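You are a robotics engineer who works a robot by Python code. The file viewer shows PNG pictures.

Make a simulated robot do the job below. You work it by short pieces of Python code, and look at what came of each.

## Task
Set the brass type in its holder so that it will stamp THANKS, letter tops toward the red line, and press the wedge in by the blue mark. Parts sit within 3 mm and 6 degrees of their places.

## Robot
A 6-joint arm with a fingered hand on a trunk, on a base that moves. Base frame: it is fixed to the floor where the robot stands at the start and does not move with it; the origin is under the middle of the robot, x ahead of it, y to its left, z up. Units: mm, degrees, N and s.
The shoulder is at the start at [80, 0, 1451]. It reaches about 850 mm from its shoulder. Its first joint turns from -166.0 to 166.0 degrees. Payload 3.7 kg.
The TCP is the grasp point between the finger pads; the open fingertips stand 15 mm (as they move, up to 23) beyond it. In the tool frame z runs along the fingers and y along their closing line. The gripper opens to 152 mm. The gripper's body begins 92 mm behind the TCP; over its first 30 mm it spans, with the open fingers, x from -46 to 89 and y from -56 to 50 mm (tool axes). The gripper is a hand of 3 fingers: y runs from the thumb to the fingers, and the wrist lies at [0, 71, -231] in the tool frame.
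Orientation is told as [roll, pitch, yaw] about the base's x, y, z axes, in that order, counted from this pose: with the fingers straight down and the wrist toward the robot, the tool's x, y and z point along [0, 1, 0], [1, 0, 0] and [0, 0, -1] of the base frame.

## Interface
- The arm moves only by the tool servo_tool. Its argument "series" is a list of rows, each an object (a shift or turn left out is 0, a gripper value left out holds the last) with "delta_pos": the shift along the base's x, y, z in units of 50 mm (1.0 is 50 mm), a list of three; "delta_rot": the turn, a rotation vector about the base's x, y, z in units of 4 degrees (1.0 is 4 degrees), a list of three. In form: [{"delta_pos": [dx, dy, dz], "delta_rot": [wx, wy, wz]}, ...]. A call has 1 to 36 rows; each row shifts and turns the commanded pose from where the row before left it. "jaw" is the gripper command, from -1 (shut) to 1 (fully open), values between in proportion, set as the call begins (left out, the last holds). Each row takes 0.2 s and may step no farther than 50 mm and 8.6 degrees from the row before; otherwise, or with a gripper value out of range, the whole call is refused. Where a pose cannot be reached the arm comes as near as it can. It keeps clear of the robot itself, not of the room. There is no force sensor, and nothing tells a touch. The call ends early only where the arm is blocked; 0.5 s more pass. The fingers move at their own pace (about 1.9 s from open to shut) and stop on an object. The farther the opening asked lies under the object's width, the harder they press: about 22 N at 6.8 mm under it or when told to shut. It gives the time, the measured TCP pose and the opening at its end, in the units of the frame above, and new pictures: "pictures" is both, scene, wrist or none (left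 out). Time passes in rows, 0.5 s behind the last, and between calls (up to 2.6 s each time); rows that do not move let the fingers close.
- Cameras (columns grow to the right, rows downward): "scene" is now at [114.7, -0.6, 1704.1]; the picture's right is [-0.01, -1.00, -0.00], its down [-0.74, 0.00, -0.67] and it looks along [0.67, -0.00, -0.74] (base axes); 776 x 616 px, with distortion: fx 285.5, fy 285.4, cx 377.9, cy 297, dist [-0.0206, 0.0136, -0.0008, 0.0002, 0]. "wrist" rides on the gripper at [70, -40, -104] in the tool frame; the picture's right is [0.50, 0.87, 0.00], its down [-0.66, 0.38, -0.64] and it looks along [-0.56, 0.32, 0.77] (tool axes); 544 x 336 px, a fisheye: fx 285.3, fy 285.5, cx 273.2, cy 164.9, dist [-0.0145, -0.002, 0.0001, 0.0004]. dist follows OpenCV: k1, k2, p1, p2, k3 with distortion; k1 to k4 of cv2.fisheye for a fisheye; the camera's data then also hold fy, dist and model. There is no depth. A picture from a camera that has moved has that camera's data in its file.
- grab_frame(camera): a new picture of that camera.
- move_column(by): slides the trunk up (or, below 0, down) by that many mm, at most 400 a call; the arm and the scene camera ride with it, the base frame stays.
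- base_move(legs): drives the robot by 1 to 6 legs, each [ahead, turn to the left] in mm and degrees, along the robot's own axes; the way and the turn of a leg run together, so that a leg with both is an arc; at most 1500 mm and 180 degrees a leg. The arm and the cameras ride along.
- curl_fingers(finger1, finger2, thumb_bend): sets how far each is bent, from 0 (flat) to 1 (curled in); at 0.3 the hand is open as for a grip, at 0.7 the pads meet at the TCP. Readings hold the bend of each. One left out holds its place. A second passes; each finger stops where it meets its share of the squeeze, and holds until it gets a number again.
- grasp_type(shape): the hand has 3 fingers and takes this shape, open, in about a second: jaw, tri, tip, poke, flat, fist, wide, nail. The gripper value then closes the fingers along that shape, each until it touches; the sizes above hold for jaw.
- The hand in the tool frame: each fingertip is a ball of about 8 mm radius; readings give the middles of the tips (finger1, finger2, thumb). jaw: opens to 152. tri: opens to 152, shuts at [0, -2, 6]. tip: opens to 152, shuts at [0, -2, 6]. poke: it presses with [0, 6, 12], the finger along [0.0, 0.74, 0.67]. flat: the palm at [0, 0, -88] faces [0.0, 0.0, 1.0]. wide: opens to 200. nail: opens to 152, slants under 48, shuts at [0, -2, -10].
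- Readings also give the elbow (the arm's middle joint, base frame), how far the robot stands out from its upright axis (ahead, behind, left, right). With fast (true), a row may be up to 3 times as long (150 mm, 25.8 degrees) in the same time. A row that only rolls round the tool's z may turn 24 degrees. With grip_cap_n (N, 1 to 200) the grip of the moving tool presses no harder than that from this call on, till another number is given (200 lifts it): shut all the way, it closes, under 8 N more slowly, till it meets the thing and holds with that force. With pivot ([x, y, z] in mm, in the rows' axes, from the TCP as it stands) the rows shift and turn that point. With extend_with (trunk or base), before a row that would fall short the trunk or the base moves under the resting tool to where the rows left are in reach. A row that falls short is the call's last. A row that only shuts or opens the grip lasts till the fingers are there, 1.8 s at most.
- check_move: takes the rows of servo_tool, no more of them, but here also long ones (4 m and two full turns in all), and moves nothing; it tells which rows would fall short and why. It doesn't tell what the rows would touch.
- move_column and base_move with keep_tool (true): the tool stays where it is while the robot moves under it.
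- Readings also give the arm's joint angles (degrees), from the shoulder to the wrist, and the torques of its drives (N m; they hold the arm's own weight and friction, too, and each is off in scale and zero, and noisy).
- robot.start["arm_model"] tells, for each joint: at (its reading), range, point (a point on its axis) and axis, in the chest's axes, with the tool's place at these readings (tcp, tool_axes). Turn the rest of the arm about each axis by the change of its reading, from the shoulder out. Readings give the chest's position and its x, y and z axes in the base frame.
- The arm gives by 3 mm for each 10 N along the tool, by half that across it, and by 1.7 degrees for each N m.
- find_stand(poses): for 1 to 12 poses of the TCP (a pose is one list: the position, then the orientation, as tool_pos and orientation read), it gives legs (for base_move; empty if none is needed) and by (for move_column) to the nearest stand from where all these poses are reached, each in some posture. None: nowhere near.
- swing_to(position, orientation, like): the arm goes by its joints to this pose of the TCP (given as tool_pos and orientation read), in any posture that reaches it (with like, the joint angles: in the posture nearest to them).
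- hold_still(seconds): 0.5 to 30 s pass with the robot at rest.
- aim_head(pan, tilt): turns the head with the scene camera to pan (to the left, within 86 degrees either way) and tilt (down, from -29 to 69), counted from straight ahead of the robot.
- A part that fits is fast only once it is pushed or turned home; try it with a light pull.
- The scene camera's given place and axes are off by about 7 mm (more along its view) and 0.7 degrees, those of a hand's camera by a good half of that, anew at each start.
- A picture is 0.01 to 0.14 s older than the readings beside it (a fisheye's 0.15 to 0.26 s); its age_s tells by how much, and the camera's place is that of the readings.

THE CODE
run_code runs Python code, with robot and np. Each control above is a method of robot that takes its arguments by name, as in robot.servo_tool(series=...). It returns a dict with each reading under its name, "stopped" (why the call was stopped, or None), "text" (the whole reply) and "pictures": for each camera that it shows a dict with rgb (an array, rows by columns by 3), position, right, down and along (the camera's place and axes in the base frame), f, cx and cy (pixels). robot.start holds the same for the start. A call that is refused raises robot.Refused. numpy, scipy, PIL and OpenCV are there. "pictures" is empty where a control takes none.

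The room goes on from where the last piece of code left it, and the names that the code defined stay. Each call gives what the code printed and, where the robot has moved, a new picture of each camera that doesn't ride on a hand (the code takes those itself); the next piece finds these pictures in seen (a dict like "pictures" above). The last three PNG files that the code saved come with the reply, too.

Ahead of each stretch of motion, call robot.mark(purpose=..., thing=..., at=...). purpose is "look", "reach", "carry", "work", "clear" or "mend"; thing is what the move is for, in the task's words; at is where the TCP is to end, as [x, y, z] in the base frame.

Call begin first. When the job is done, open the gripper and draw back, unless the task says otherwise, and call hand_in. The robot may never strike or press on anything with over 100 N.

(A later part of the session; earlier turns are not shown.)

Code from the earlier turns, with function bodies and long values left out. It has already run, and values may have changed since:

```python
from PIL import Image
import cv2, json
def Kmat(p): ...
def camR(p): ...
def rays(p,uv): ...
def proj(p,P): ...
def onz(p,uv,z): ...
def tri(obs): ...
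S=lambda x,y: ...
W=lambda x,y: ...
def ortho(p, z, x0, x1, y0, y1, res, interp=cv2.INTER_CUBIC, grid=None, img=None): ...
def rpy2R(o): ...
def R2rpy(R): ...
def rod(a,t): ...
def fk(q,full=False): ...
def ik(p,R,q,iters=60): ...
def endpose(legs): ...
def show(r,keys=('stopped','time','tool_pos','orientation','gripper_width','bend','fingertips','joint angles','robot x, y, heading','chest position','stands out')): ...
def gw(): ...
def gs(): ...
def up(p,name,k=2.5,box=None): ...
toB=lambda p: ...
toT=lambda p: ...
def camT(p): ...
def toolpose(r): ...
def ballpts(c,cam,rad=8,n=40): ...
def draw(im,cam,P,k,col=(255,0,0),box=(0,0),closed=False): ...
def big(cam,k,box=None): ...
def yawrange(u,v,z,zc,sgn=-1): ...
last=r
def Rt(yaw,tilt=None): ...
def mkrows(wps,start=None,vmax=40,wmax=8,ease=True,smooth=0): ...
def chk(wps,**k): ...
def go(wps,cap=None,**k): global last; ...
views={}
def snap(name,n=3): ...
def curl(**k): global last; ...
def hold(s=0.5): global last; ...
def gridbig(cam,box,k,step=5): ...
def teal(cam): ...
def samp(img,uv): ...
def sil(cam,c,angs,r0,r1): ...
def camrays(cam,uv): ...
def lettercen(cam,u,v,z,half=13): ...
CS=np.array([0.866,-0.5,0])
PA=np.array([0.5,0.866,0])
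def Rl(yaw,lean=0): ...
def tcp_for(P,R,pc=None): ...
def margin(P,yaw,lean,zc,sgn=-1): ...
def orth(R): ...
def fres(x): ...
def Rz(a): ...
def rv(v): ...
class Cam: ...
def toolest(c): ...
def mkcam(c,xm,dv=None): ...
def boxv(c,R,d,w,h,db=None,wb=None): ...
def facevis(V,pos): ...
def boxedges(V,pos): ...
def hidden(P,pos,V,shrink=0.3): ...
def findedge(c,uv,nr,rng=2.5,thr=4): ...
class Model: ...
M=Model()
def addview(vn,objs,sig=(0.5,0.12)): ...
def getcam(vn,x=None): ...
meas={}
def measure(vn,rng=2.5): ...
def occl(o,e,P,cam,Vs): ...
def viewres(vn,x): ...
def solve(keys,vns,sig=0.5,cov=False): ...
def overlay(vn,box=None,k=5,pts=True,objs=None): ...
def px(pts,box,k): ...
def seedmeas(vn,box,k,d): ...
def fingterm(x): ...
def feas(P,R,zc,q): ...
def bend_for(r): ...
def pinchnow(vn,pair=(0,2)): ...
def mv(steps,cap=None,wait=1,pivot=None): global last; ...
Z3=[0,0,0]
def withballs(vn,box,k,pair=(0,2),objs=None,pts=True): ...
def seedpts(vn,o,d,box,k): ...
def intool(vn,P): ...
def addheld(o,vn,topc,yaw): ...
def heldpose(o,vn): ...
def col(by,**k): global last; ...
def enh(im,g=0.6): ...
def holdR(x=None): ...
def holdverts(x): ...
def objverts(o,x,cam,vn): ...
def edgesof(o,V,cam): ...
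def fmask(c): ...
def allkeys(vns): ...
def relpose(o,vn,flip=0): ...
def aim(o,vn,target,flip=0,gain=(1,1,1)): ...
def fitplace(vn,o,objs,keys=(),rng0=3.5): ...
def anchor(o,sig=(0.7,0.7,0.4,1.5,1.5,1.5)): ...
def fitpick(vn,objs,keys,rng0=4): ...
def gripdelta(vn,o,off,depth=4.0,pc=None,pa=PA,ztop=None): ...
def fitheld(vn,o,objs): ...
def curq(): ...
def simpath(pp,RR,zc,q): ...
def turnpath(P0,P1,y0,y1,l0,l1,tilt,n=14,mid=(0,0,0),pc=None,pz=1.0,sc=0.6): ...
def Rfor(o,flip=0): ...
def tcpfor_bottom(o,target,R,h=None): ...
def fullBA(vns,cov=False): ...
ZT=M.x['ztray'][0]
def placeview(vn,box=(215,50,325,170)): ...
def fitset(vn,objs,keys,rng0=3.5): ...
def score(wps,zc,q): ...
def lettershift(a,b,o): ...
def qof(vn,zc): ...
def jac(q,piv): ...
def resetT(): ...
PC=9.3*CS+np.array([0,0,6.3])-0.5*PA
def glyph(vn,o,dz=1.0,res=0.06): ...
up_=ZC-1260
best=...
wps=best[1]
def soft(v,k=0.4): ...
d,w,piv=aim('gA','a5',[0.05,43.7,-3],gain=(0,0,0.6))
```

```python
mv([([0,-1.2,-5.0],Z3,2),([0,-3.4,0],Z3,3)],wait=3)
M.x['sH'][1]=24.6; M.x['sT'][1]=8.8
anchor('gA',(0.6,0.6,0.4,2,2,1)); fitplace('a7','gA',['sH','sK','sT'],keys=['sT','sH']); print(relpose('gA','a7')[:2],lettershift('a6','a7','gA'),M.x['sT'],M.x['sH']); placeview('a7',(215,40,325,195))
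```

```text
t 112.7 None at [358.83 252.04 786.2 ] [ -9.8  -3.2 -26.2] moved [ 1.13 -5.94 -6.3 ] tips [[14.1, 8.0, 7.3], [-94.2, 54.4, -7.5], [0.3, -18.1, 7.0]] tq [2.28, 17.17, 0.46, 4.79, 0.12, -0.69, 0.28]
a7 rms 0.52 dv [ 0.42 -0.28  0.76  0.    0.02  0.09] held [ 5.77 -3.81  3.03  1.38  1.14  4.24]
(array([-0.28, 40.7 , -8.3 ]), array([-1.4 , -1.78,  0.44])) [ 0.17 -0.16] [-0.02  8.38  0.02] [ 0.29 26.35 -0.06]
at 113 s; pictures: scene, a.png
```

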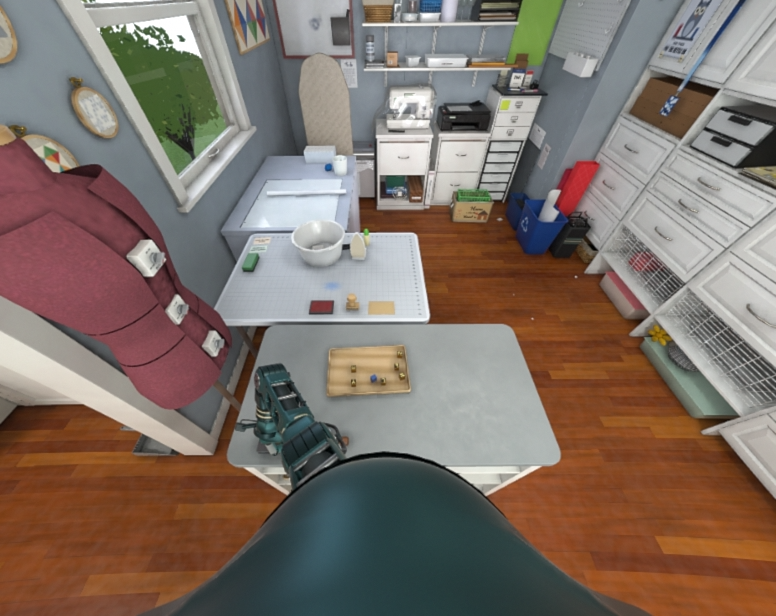

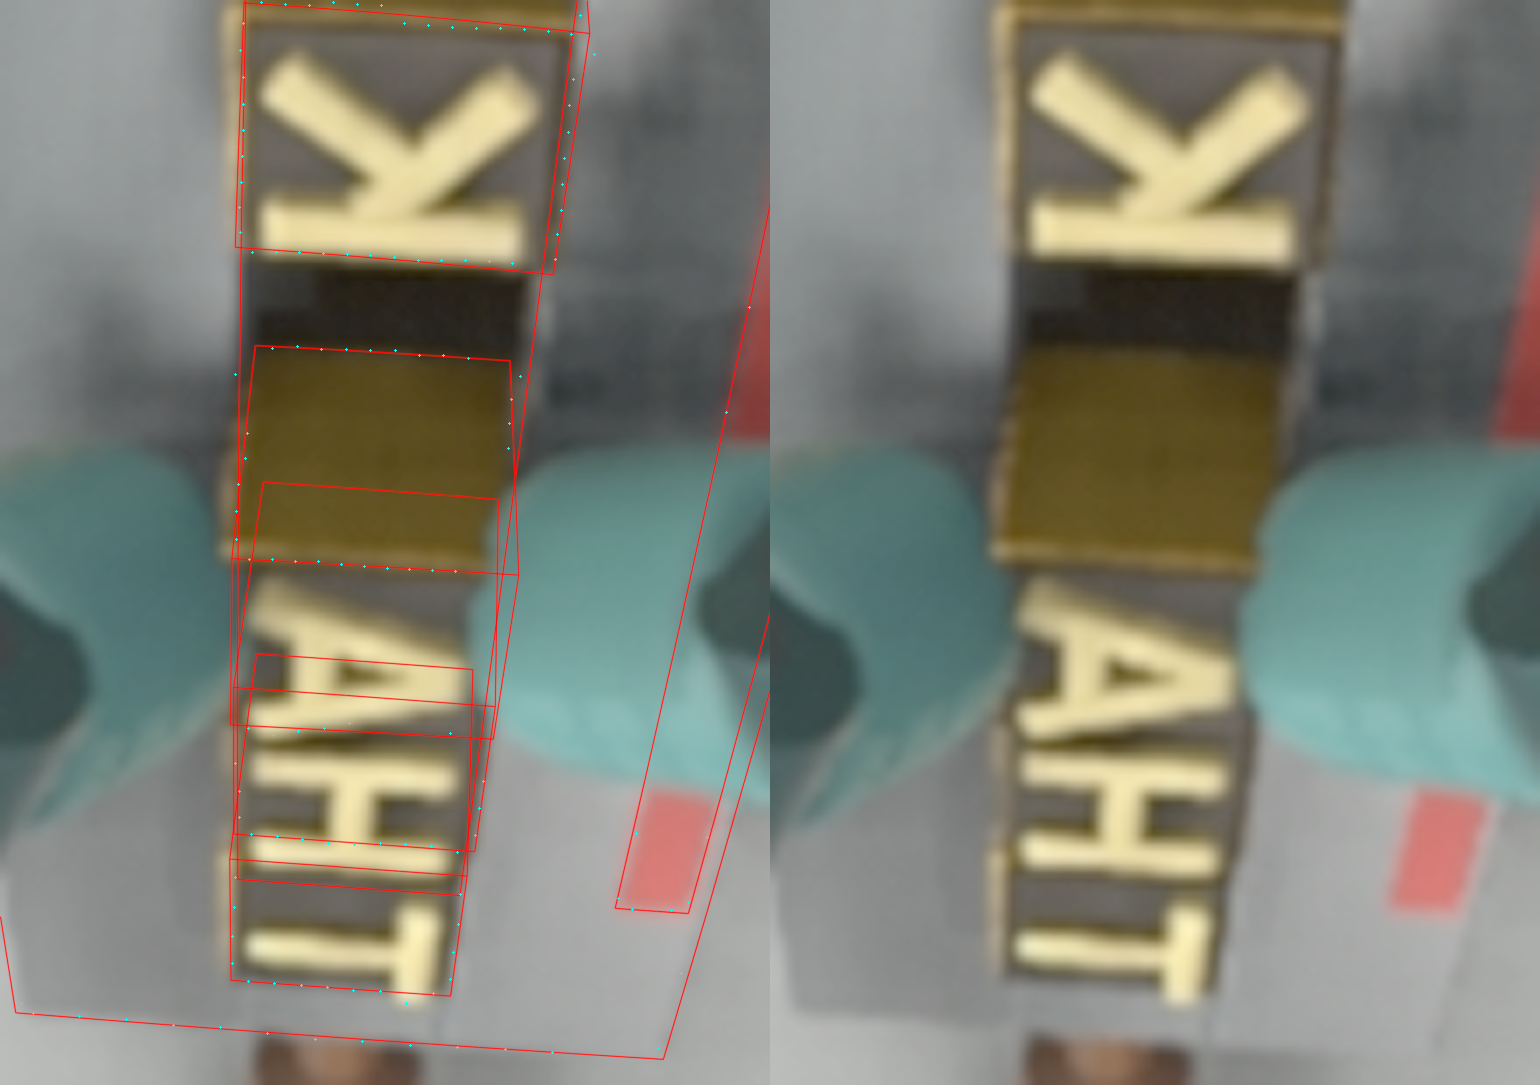

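```python
robot.mark(purpose='clear',thing='type A',at=toB([358,254,820]).tolist())
curl(finger1=0.62,thumb_bend=0.62)
mv([([0,0,10],Z3,1),([0,2,22],Z3,1)],wait=3)
M.add('sA',[0,40.2,0],[0.5,2,1.5]); M.x['sH'][:]=[0,24.2,0]; M.x['sT'][:]=[0,8.3,0]
V=snap('a8'); addview('a8',['hold','sT','sH','sA','sK'],sig=(0.8,0.12))
for it in range(3): measure('a8',3.5 if it<2 else 1.5); meas['a8']=[m for m in meas['a8'] if m[0]=='hold']; solve(['dv_a8'],['a8'])
def holdortho(vn,z,res=0.1,x=(-14,32),y=(-8,120)):
    cam=getcam(vn); p,R=holdR(); xs=np.arange(x[1],x[0],-res); ys=np.arange(y[1],y[0],-res); X,Y=np.meshgrid(xs,ys,indexing='ij')
    uv=cam.proj(p+np.c_[X.ravel(),Y.ravel(),np.full(X.size,z)]@R.T).astype(np.float32)
    im=cv2.remap(views[vn]['rgb'],uv[:,0].reshape(X.shape),uv[:,1].reshape(X.shape),cv2.INTER_CUBIC).copy()
    for t in range(0,int(y[1]),8):
        c=int(round((y[1]-t)/res)); cv2.line(im,(c,im.shape[0]-25),(c,im.shape[0]),(0,255,255),1); cv2.putText(im,str(t),(c+2,im.shape[0]-5),0,0.4,(0,255,255),1)
    r=int(round(x[1]/res)); cv2.line(im,(0,r),(15,r),(0,255,255),1)
    return im
Image.fromarray(np.vstack([holdortho('a8',12.3),holdortho('p5',12.3)])).save('a.png')
```

```text
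t 113.7 None bend [0.62, 0.09, 0.62] tips [[19.4, 12.2, 6.1], [-94.2, 54.4, -7.5], [0.3, -23.1, 5.6]] w 25.6 at [358.89 251.63 786.1 ] [ -9.8  -3.2 -26.2]
t 114.8 None at [359.67 251.85 818.6 ] [ -9.8  -3.2 -26.2] moved [ 0.77  0.22 32.5 ] tips [[19.4, 12.2, 6.1], [-94.2, 54.4, -7.5], [0.3, -23.1, 5.6]] tq [1.52, 17.03, 0.37, 5.26, 0.3, -0.43, 0.11]
at 115 s; pictures: scene, a.png
```

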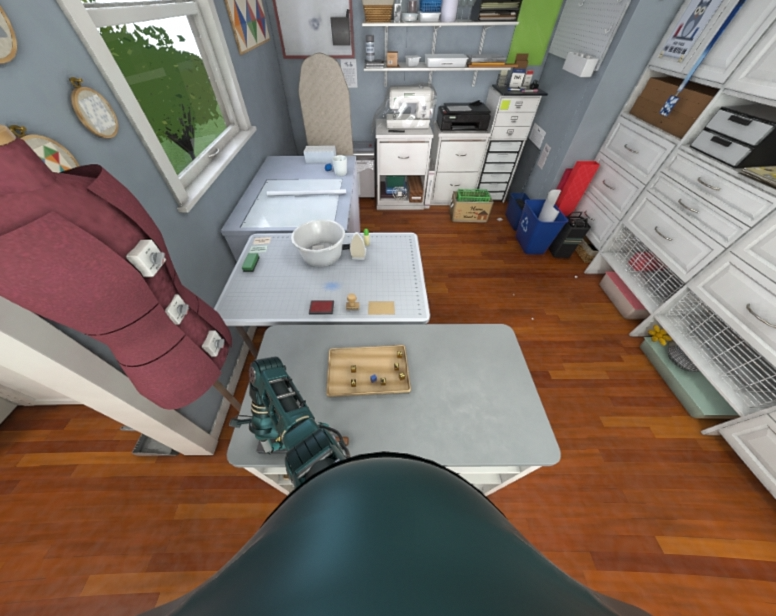

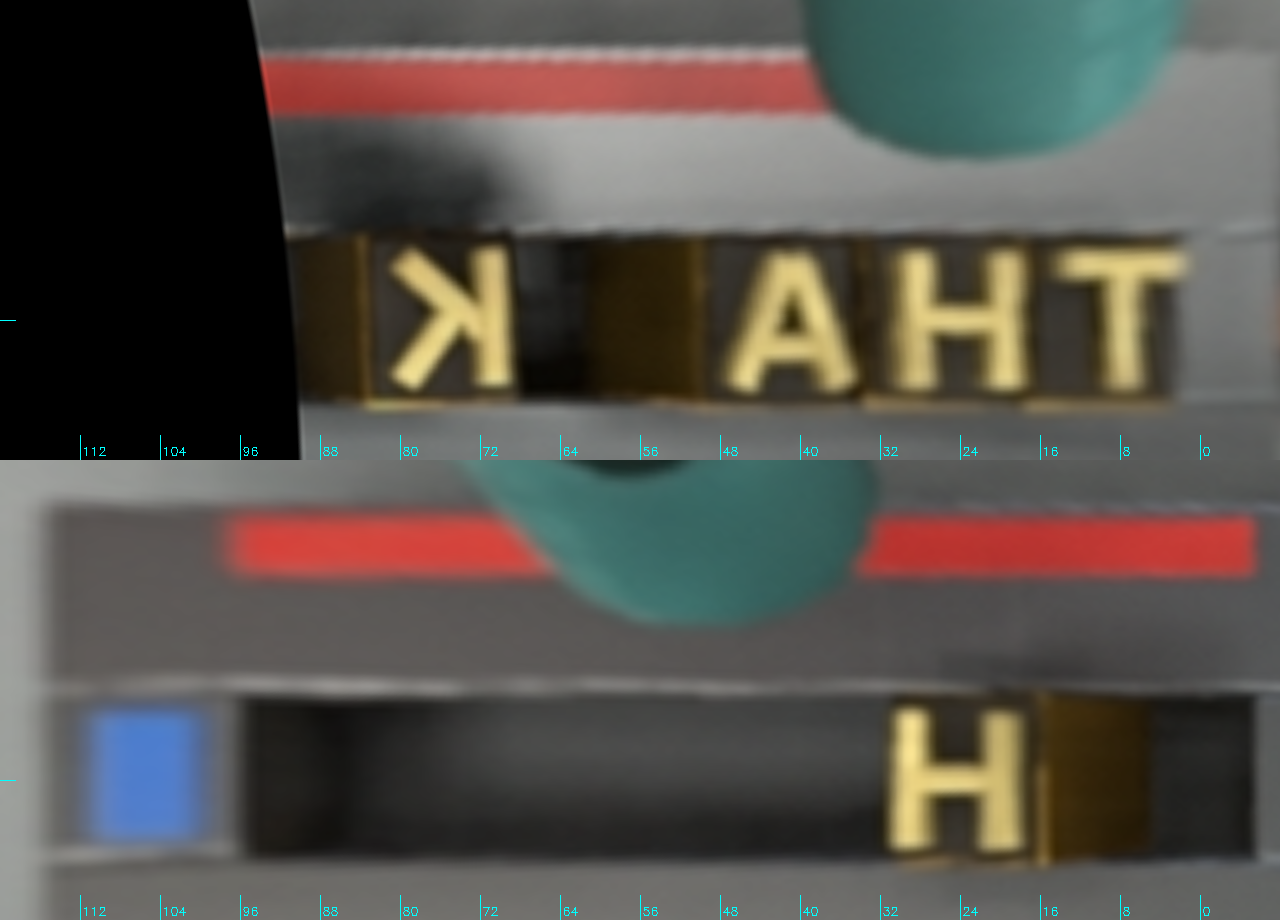

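```python
M.x['sT'][:]=[0,8.1,0]; M.x['sH'][:]=[0,24.3,0]; M.x['sA'][:]=[0,40.7,0]; M.x['sK'][:]=[0,75.5,0]
a=M.x['tN']; RN=Rl(a[2]-30,15); zc1=1260; ZC=1403
print([feas(tcp_for([a[0],a[1],z],RN),RN,zc1,[5,40,50,-40,-90,-80]) for z in(764,790)])
p_,R_=toolpose(last); best=None; Pend=[a[0],a[1],ZT+19+ZC-zc1]
for tilt in (-8,-14):
  for m in (25,45,60):
    for pz,sc in ((2,0.5),(3,0.5),(4,0.4)):
        w_=turnpath(Pend,p_+R_@PC+[0,0,4],a[2]-30,-26.2,15,10,tilt,pz=pz,sc=sc,mid=(m*.9,m*.4,3)); w_=w_[:-1][::-1]+[(tcp_for(Pend,RN),RN)]
        rows,pp,RR=mkrows(w_,vmax=45); Q=simpath(pp,RR,ZC,curq()); sc_=-Q[:,6].max()*10+min(Q[:,4].min()+115,(Q[:,2].min()-20)/3,5)+tilt*0.05-m*0.01
        if best is None or sc_>best[0]: best=(sc_,w_,(tilt,m,pz,Q[:,4].min(),Q[:,2].min()))
print(best[0],best[2]); wps=best[1]; chk(wps,vmax=45)
```

```text
[array([  3.45,  26.26,  78.96, -34.12, -96.4 , -84.37]), array([   3.45,   27.09,   83.27,  -34.56, -100.65,  -87.3 ])]
0.5969970424872161 (-8, 60, 4, np.float64(-113.06433312539697), np.float64(48.24318022626361))
15 rows: every row is in reach
fingertips at the last pose, as now bent (base frame): [[755.0, -363.0, 931.0], [865.0, -392.0, 974.0], [751.0, -404.0, 930.0]]
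at 115 s; pictures: scene
```

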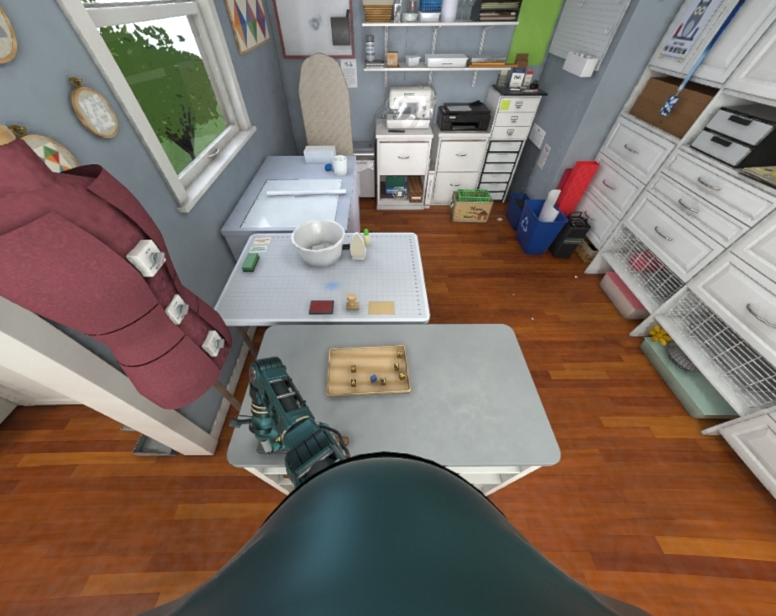

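```python
robot.mark(purpose='reach',thing='type N',at=toB(tcp_for([a[0],a[1],ZT-4],RN)).tolist())
go(wps,vmax=45); col(zc1-ZC); hold(1.0)
fitpick('n1',['tN','tS','tF','tJ','wedge'],['tN','tF'])
d,dy,piv=gripdelta('n1','tN',0)
Image.fromarray(withballs('n1',(0,0,544,240),2.6)).save('a.png')
```

```text
t 118.4 at [564.58 -72.66 938.1 ] [-12.8  -7.8  79.8] err [-2.8   3.66 -1.13] [0.41 0.19 0.04] q [3.5, 26.4, 0.0, 83.5, -34.3, -100.5, -86.9]
t 120.4 None at [566.52 -73.9  794.8 ] chest [272.9, -93.2, 1261.1]
t 121.4 bend [0.62, 0.09, 0.62] tips [[19.4, 12.2, 6.1], [-94.2, 54.4, -7.5], [0.3, -23.1, 5.6]] at [564.45 -74.13 794.4 ] [-12.9  -7.6  79.7]
n1 rms 0.4 dv [ 1.03  0.1  -0.16  0.03 -0.08  0.06] [('tN', array([560.75, -79.1 , 110.89])), ('tF', array([597.43, -62.8 ,   2.29]))]
to go [  1.67  -2.08 -20.94] along pinch -2.62 yaw 1.93
at 121 s; pictures: scene, a.png
```

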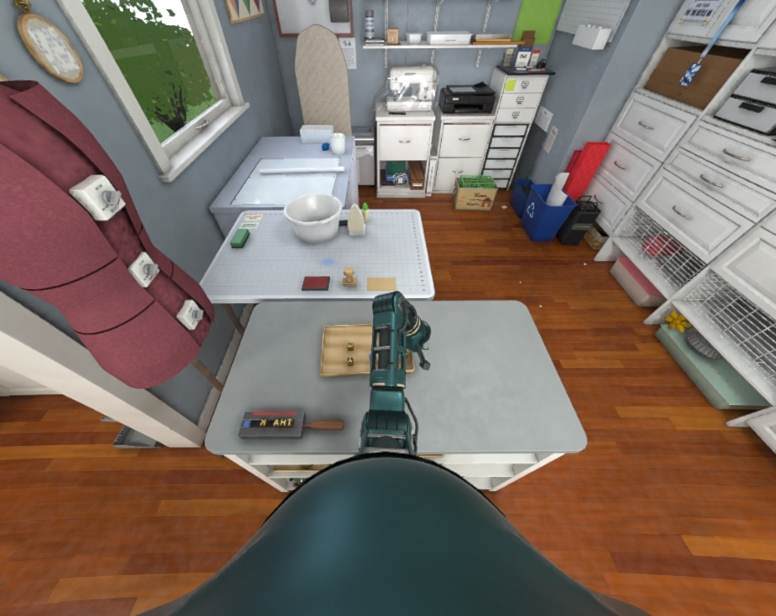

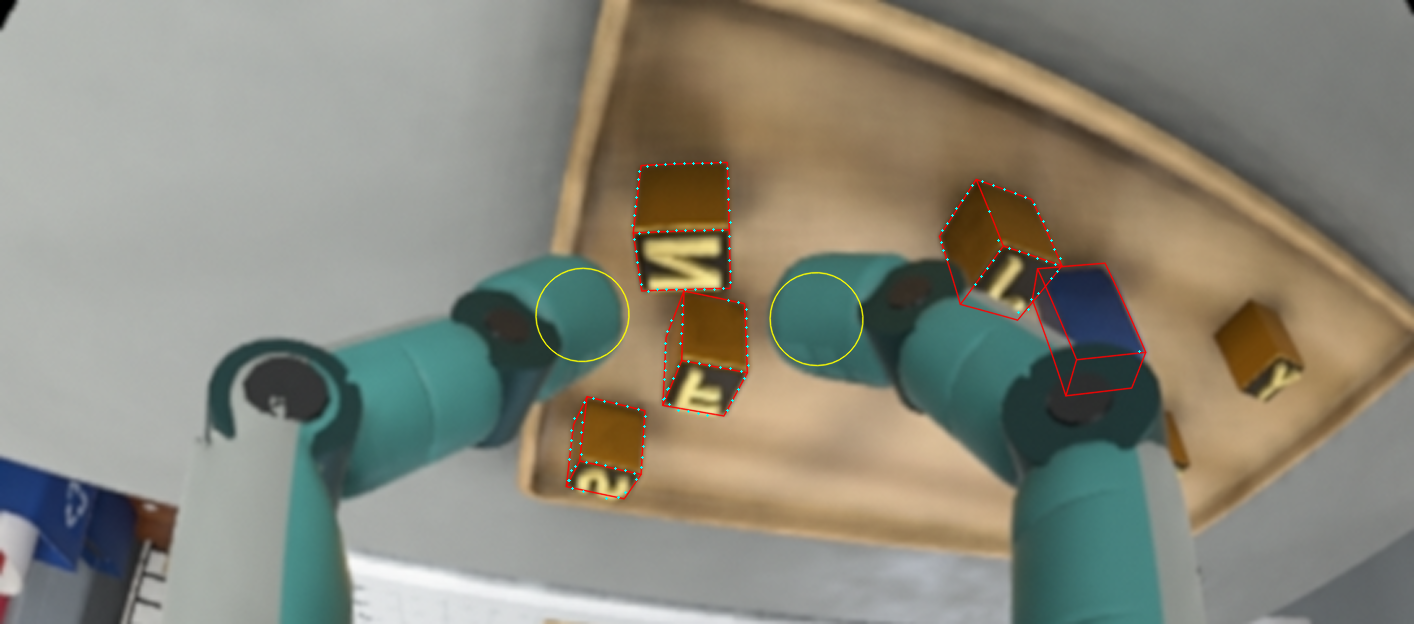

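```python
d,dy,piv=gripdelta('n1','tN',0,depth=4.5)
mv([([soft(d[0],.3),soft(d[1],.3),-8],[0,0,dy],1),([0,0,d[2]+8],Z3,2)],pivot=piv,wait=3)
fitpick('n2',['tN','tS','tF','tJ','wedge'],[])
d,dy,piv=gripdelta('n2','tN',0,depth=4.5)
Image.fromarray(withballs('n2',(130,0,410,180),5)).save('a.png')
```

```text
to go [  1.67  -2.08 -21.44] along pinch -2.62 yaw 1.93
t 122.7 None at [565.72 -76.09 772.6 ] [-12.9  -7.7  81.7] moved [  1.27  -1.96 -21.8 ] tips [[19.4, 12.2, 6.1], [-94.2, 54.4, -7.5], [0.0, -23.2, 5.5]] tq [1.64, 16.8, 0.56, 7.0, -0.74, -0.03, 0.18]
n2 rms 0.53 dv [ 1.26  0.57 -0.6  -0.05 -0.07  0.03] []
to go [ 0.33 -0.07  0.49] along pinch -0.18 yaw -0.03
at 123 s; pictures: scene, a.png
```

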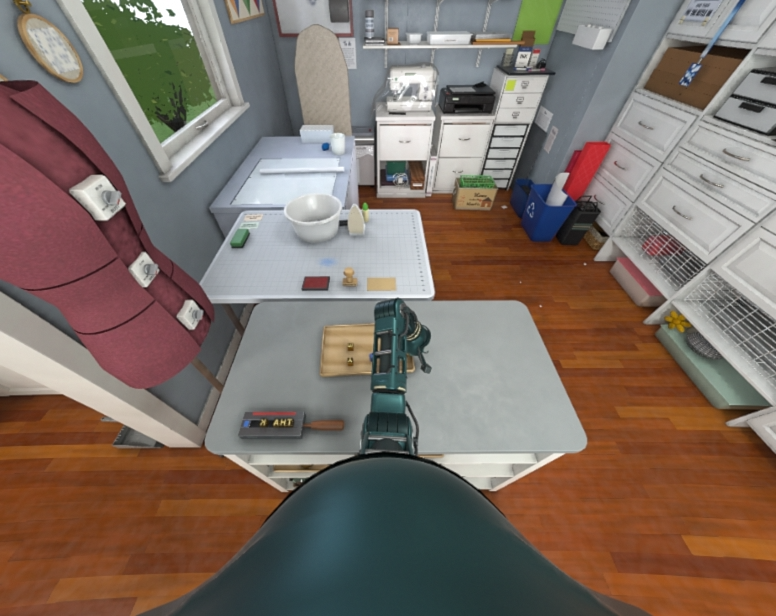

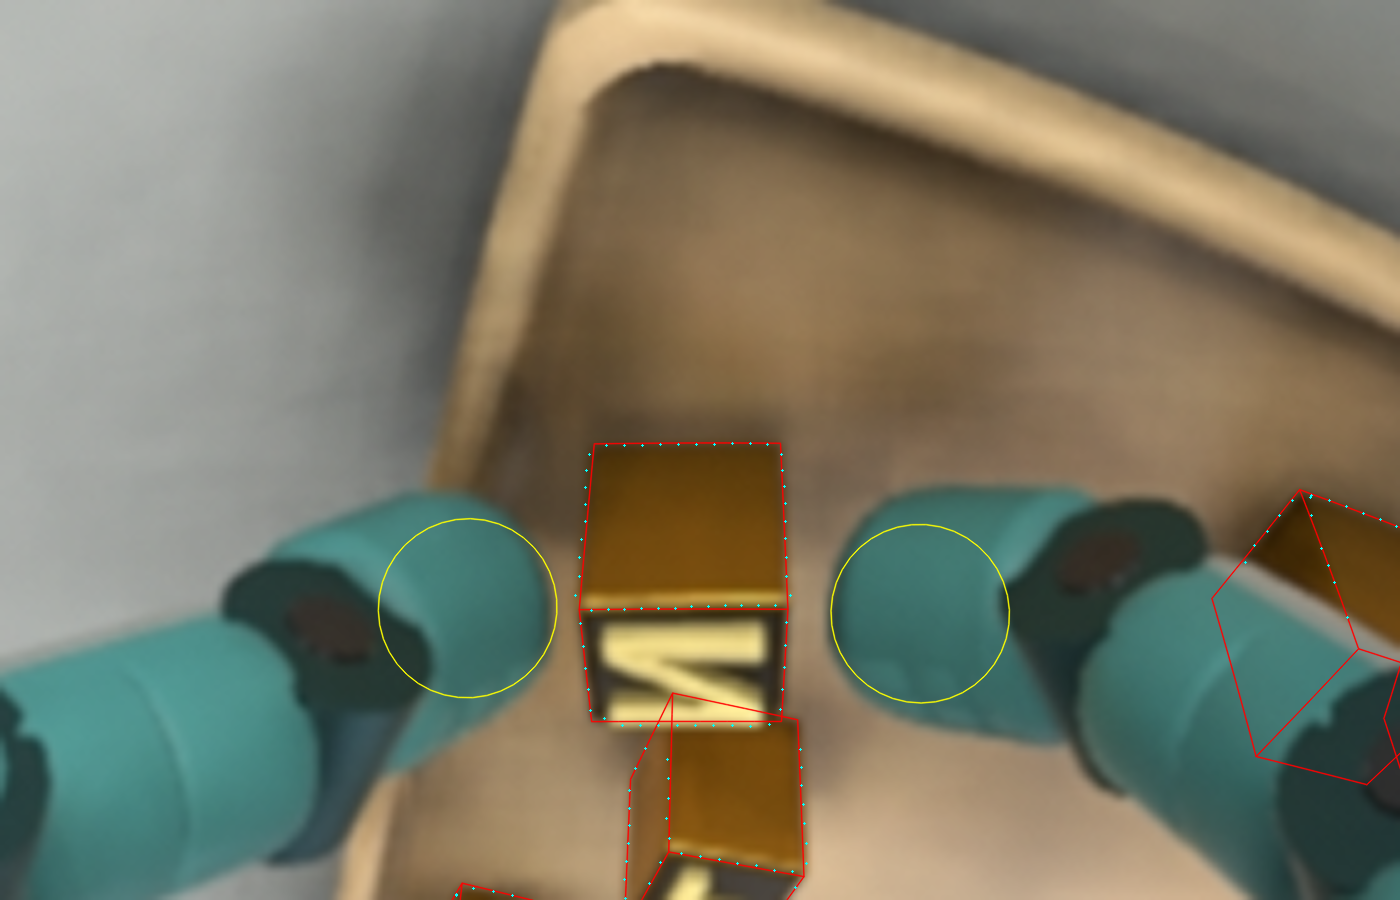

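```python
curl(finger1=0.66,thumb_bend=0.65)
robot.mark(purpose='carry',thing='type N',at=toB([357,283,790]).tolist())
mv([([0,0,0],Z3,1),([0,0,8],Z3,1),([0,0,28],Z3,2)],wait=3)
a=M.x['tN']; cam=getcam('n2'); addheld('gN','n2',np.array([a[0],a[1],ZT])-cam.tR@(PA*0.3+CS*1.2),a[2]); M.prior['gN'][1][2]=0.7
fitheld('n3','gN',['tS','tJ','tF'])
Image.fromarray(withballs('n3',(130,0,410,180),5)).save('a.png')
Re=Rfor('gN',180); pe=tcpfor_bottom('gN',[0,57.8,17],Re); print(R2rpy(Re),pe)
wps=[([530,-10,832],Rl(96,15)),([400,230,832],Rl(140,15)),(pe+[0,0,10],Re,30),(pe,Re,10)]
rows,pp,RR=mkrows(wps,vmax=45); Q=simpath(pp,RR,1260,curq()); print(Q[:,6].max(),Q[:,4].min(),Q[:,2].min()); chk(wps,vmax=45)
```

```text
t 124.0 None bend [0.66, 0.09, 0.64] tips [[13.8, 6.9, 6.1], [-94.2, 54.4, -7.5], [0.3, -19.3, 6.4]] w 15.4 at [565.72 -76.09 772.5 ] [-12.9  -7.7  81.7]
t 125.4 None at [566.3  -77.69 809.8 ] [-12.9  -7.7  81.7] moved [ 0.58 -1.6  37.3 ] tips [[13.8, 6.9, 6.1], [-94.2, 54.4, -7.5], [-0.5, -19.2, 3.9]] tq [1.47, 18.5, 0.69, 6.52, -0.71, 0.06, 0.18]
gN [ 4.72 -4.98  0.51 -1.07 -1.12  4.41] +- [0.26 0.19 0.4  1.34 0.79 1.09]
rms {'n3': 0.4}
[561.71 -81.32 806.87] [ -1.43  -1.6  106.75]
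[-12.34  -5.62 154.67] [355.21 281.44 809.89]
0.04424261314750554 -107.14189107291271 85.5952050054394
13 rows: every row is in reach
fingertips at the last pose, as now bent (base frame): [[695.0, 26.0, 802.0], [744.0, 126.0, 842.0], [723.0, 14.0, 803.0]]
at 125 s; pictures: scene, a.png
```

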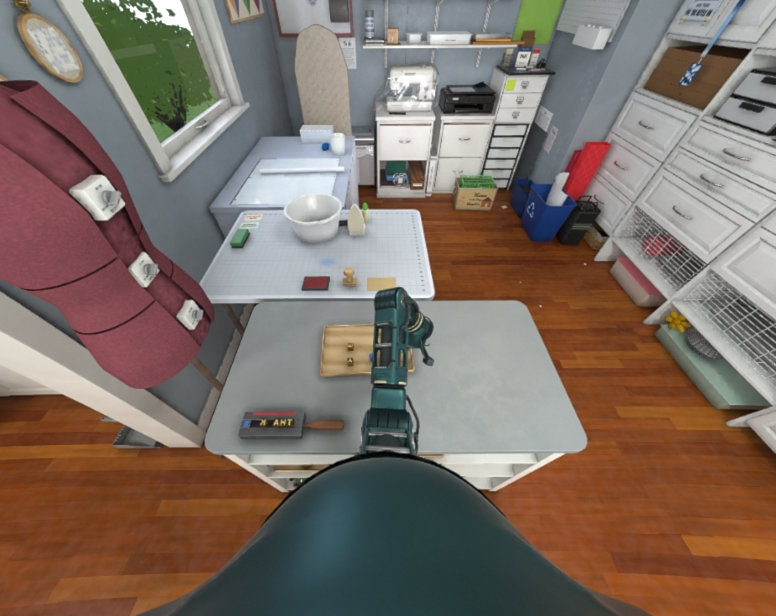

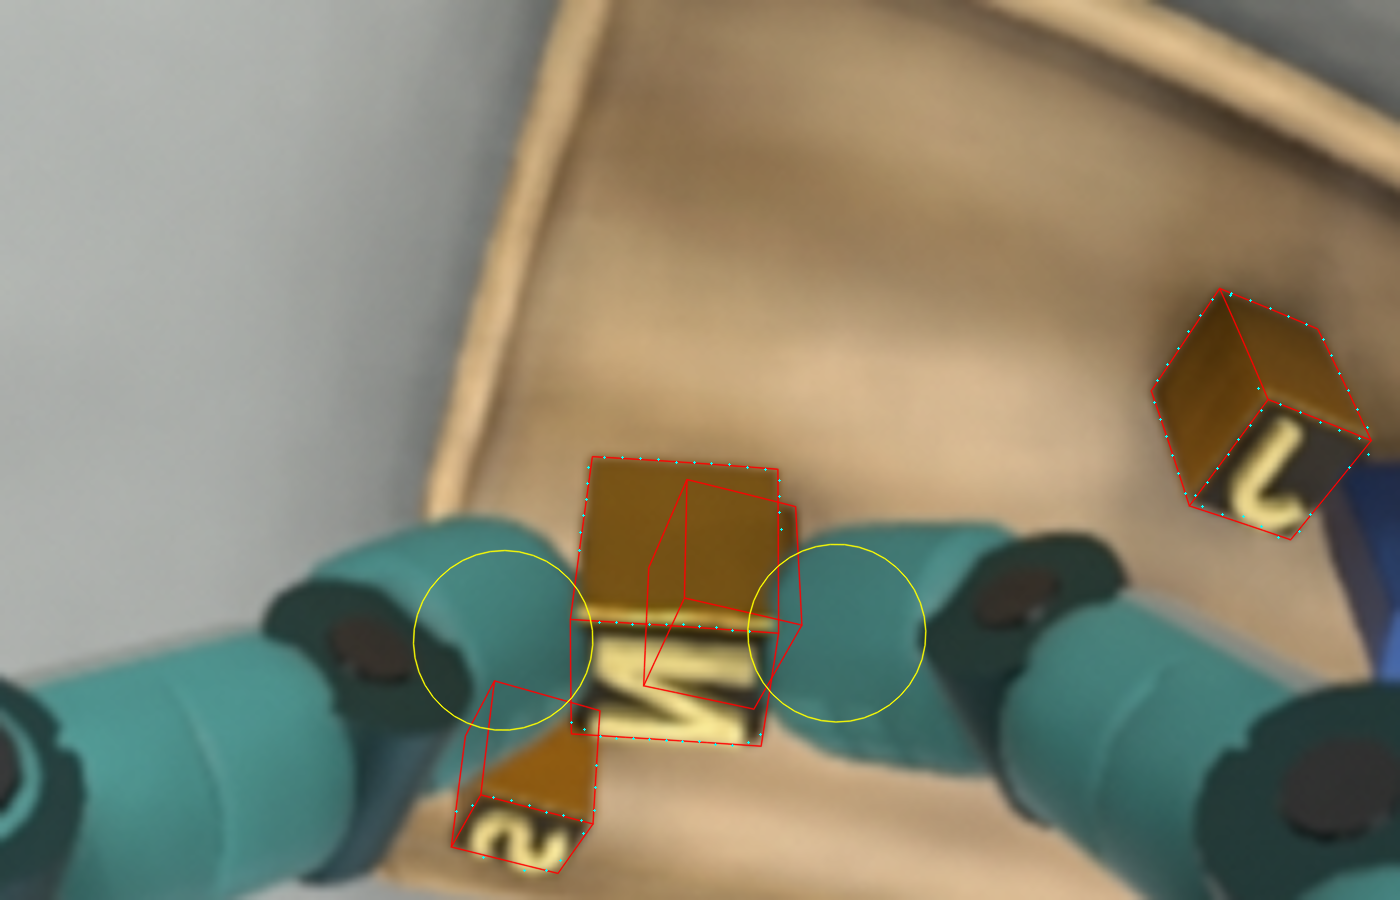

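```python
go(wps,vmax=45); hold(0.6)
def fitplace2(vn,o,objs,rng0=4):
    V=snap(vn); addview(vn,[o,'hold']+list(objs),sig=(0.8,0.12))
    for it in range(5):
        measure(vn,rng0 if it<2 else 1.5); meas[vn]=[m for m in meas[vn] if m[0] in('hold',o)]; solve(['dv_'+vn]+([o] if it else []),[vn])
    print(vn,'rms',np.std(viewres(vn,M.x)).round(2),'dv',M.x['dv_'+vn],'held',M.x[o])
anchor('gN',(1,1,0.5,2,2,2)); fitplace2('n4','gN',['sH','sK','sT','sA']); print(relpose('gN','n4',180)[:2],lettershift('n3','n4','gN'))
Image.fromarray(enh(overlay('n4',(170,0,370,230),5))).save('a.png')
```

```text
t 128.4 at [357.63 283.51 810.  ] [-12.2  -5.4 154.7] err [2.42 2.07 0.11] [-0.22 -0.14  0.04] q [-50.9, 10.1, 0.0, 112.0, -31.5, -100.4, -110.5]
t 129.0 bend [0.66, 0.09, 0.63] tips [[13.8, 6.9, 6.1], [-94.2, 54.4, -7.5], [-0.5, -19.2, 3.9]] at [357.71 283.33 810.3 ] [-12.2  -5.5 154.6]
n4 rms 0.36 dv [-0.86  0.16  0.62  0.    0.01  0.03] held [ 5.02 -5.01 -0.17 -0.65 -0.73  4.24]
(array([ 1.88, 58.99, 18.15]), array([ 0.69,  0.31, -0.13])) [ 0.28 -0.85]
at 129 s; pictures: scene, a.png
```

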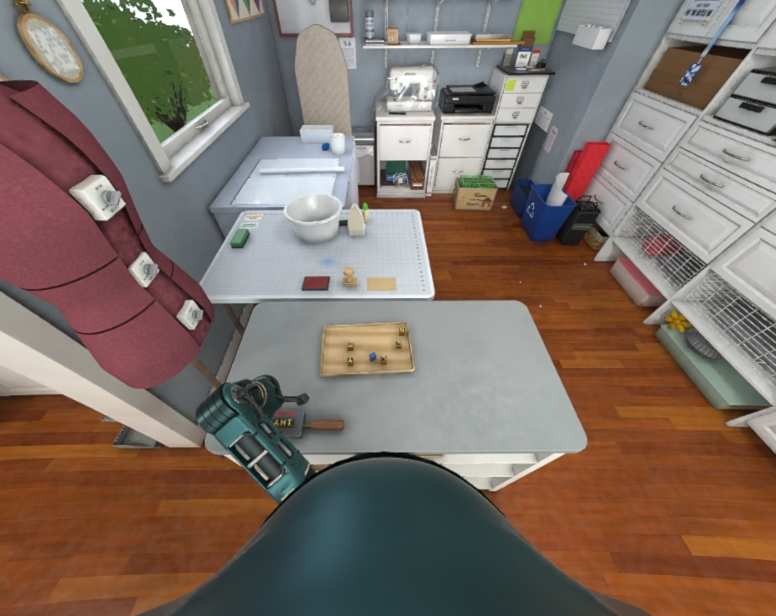

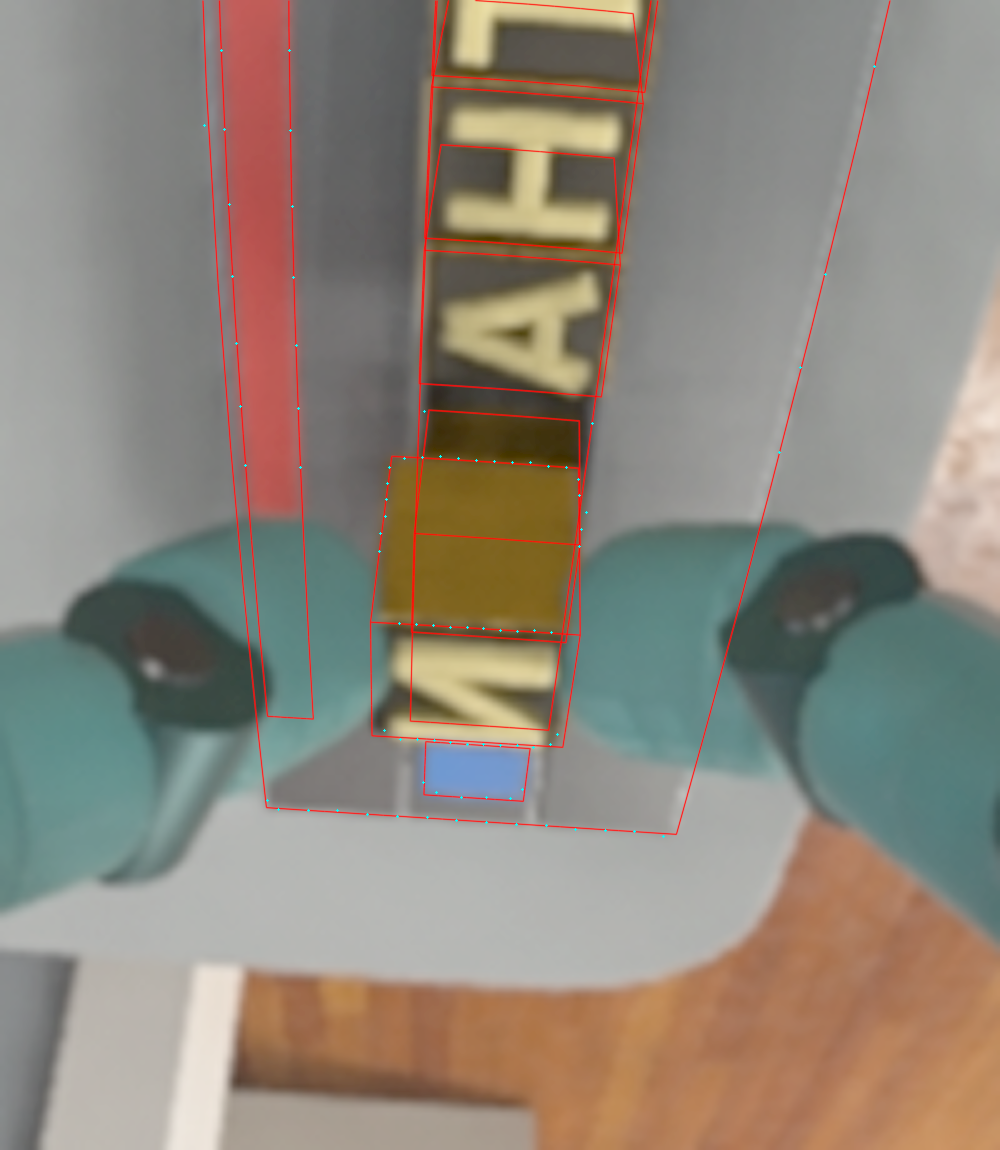

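```python
M.prior['gN']=(np.r_[M.x['gN'][:2],0.6,M.x['gN'][3:]],np.array([2,2,0.15,2,2,2])); solve(['gN'],['n4']); print(M.x['gN'],relpose('gN','n4',180)[:2])
d,w,piv=aim('gN','n4',[0,58.2,13.8],180,gain=(0.6,0.6,0.6)); print(d,w)
mv([([soft(d[0]),soft(d[1]),d[2]*0.5],w,1),([0,0,d[2]*0.5],Z3,1)],pivot=piv,wait=3)
anchor('gN',(0.5,0.5,0.1,1,1,1)); fitplace2('n5','gN',['sH','sK','sT','sA']); print(relpose('gN','n5',180)[:2],lettershift('n4','n5','gN')); placeview('n5',(215,30,325,175))
```

```text
[ 4.63 -4.86  0.52 -0.59 -0.4   4.25] (array([ 1.88, 59.43, 17.58]), array([ 1.01,  0.21, -0.14]))
[-1.88 -1.22 -3.78] [ 0.6   0.13 -0.08]
t 130.1 None at [353.39 283.76 806.8 ] [-12.8  -5.7 154.7] moved [-4.32  0.43 -3.5 ] tips [[13.8, 6.9, 6.1], [-94.2, 54.4, -7.5], [-0.5, -19.2, 3.9]] tq [1.53, 11.8, 0.34, 6.67, -0.62, 0.18, 0.15]
n5 rms 0.3 dv [ 0.16 -1.   -0.73 -0.04 -0.    0.01] held [ 4.61 -4.96  0.49 -0.7  -0.19  4.49]
(array([-0.5 , 59.08, 13.32]), array([ 0.63, -0.03,  0.04])) [0.1  0.15]
at 130 s; pictures: scene, a.png
```

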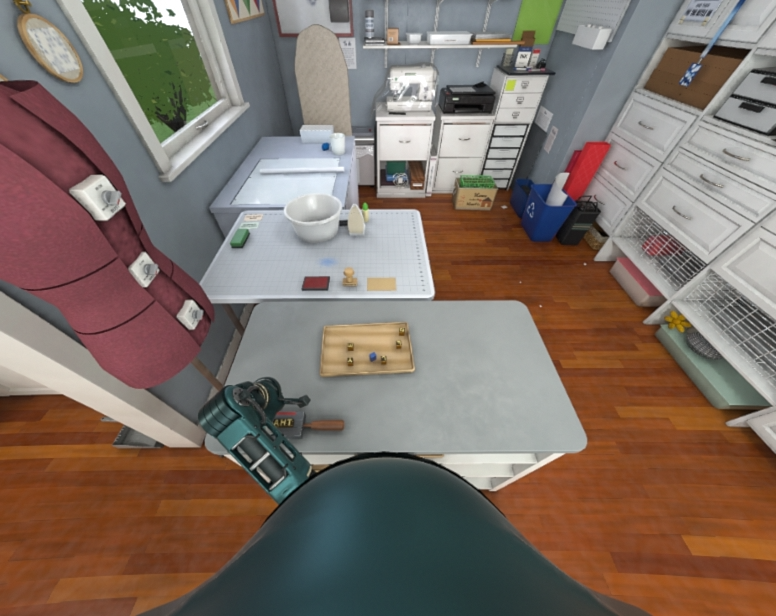

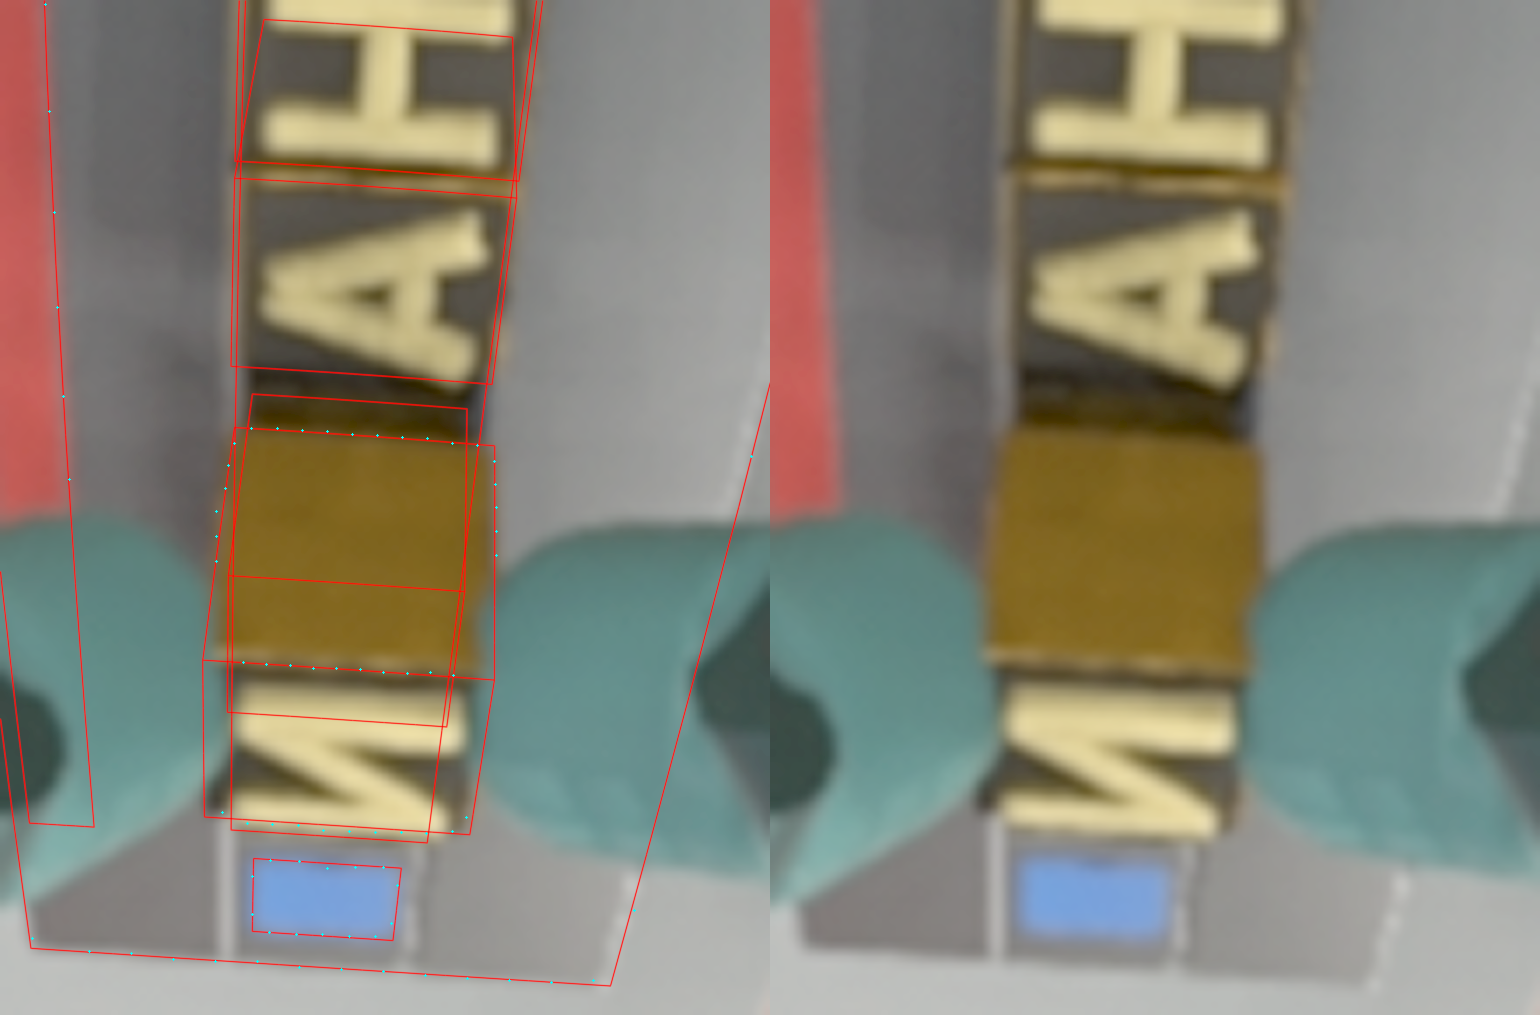

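```python
mv([([0.2,-0.55,-0.4],Z3,1),([0,0,-10.5],Z3,4)],wait=3)
anchor('gN',(0.5,0.5,0.2,1,1,1)); fitplace2('n6','gN',['sH','sK','sT','sA']); print(relpose('gN','n6',180)[:2],lettershift('n5','n6','gN')); placeview('n6',(215,40,325,190))
```

```text
t 131.8 None at [353.63 281.69 796.2 ] [-12.8  -5.7 154.7] moved [  0.24  -2.07 -10.6 ] tips [[13.8, 6.9, 6.1], [-94.2, 54.4, -7.5], [-0.5, -19.2, 3.9]] tq [1.67, 11.36, 0.58, 7.39, -0.65, 0.17, 0.19]
n6 rms 0.37 dv [ 1.02 -0.75 -0.32 -0.07 -0.01  0.01] held [ 4.35 -4.91  0.43 -1.47 -1.98  4.44]
(array([-0.24, 58.22,  2.34]), array([-1.3 ,  0.19,  0.05])) [0.15 0.07]
at 132 s; pictures: scene, a.png
```

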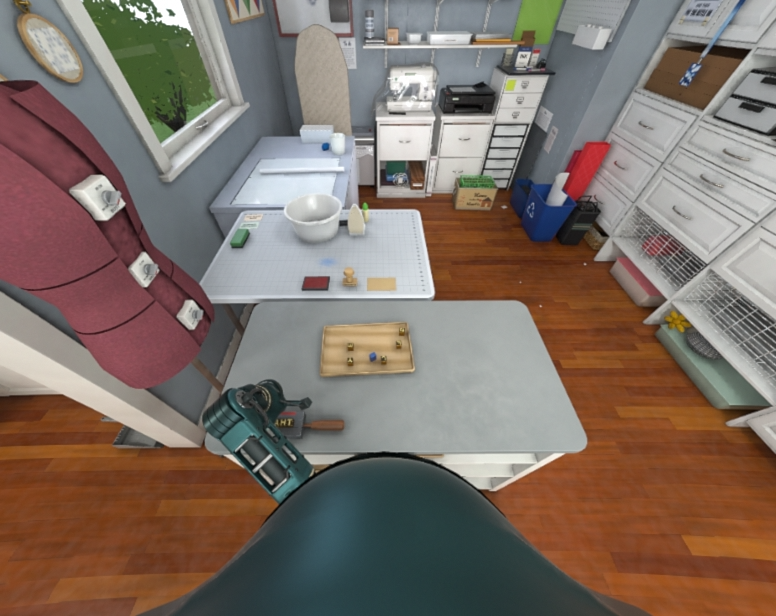

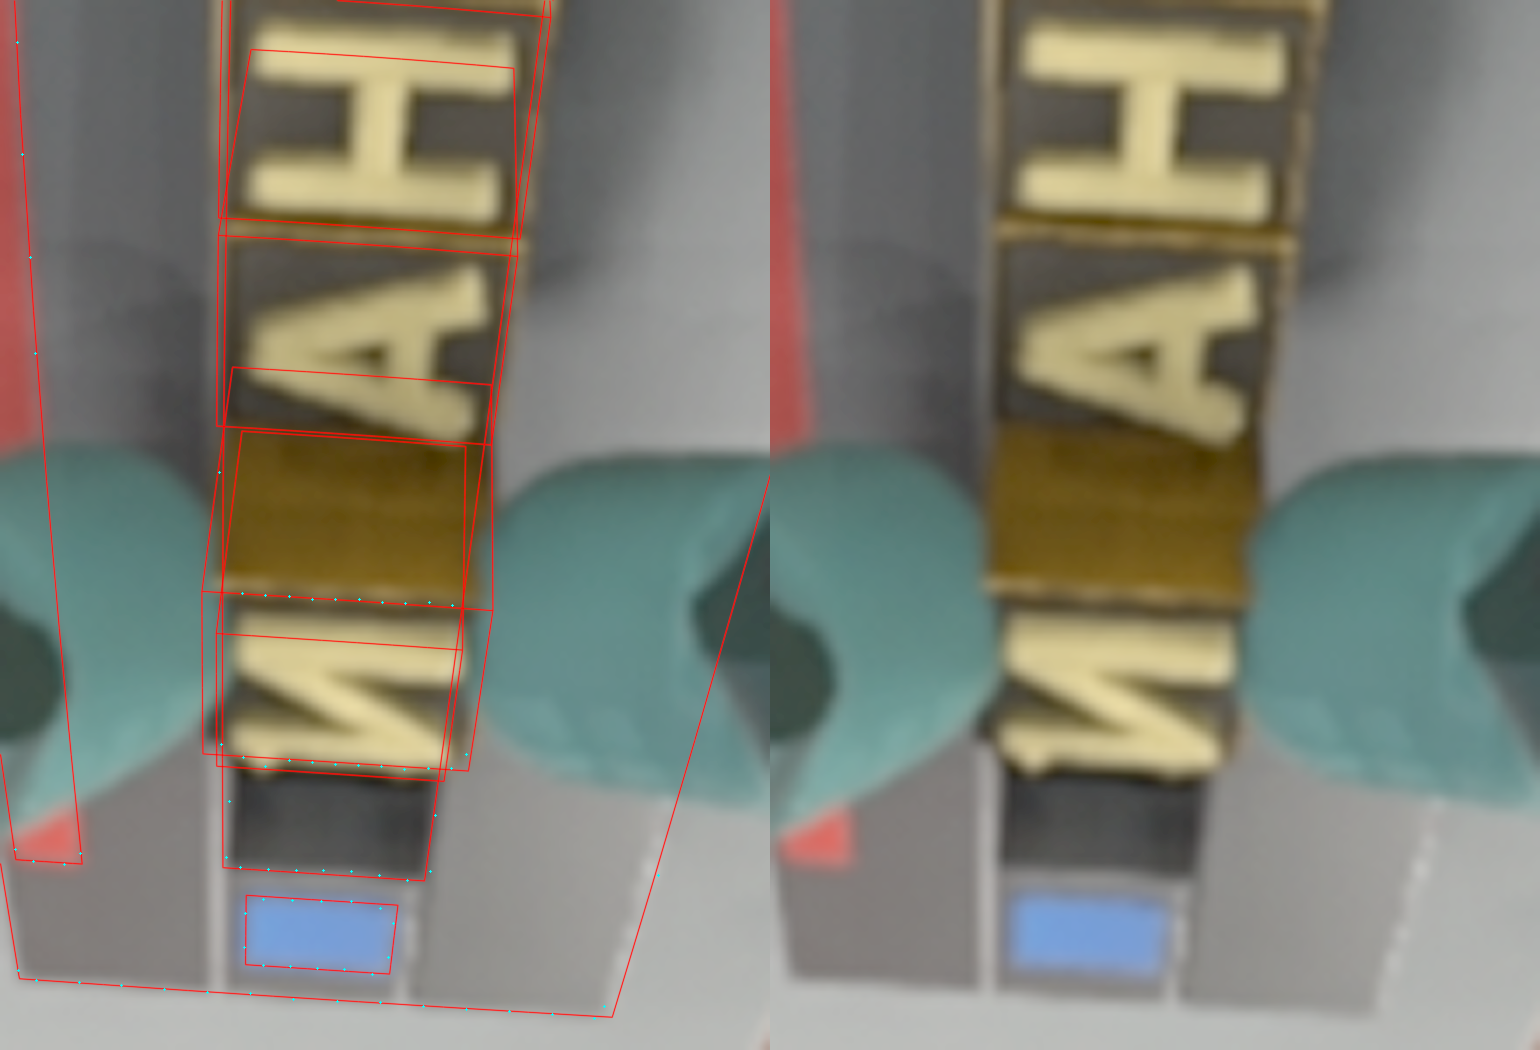

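```python
gN5=np.array([4.61,-4.96,0.49,-0.7,-0.19,4.49])
def fixheld(o,v): M.x[o][:]=v; anchor(o,(0.02,)*6)
fixheld('gN',gN5); print(relpose('gN','n6',180)[:2])
mv([([0,0,-5.5],Z3,3)],wait=3)
fitplace2('n7','gN',['sH','sK','sT','sA']); print(relpose('gN','n7',180)[:2],lettershift('n6','n7','gN')); placeview('n7',(215,40,325,190))
```

```text
(array([-0.36, 57.26,  2.22]), array([0.65, 0.02, 0.06]))
t 133.1 None at [354.11 283.09 788.6 ] [-12.9  -5.6 154.7] moved [ 0.49  1.4  -7.6 ] tips [[13.8, 6.9, 6.1], [-94.2, 54.4, -7.5], [-0.5, -19.2, 3.9]] tq [1.49, 11.06, 0.44, 6.95, -0.54, 0.01, 0.13]
n7 rms 0.38 dv [ 0.16 -0.58  0.88 -0.08 -0.    0.01] held [ 4.6  -4.96  0.48 -0.7  -0.19  4.49]
(array([-0.52, 57.91, -3.87]), array([0.66, 0.09, 0.04])) [-0.15  0.56]
at 133 s; pictures: scene, a.png
```

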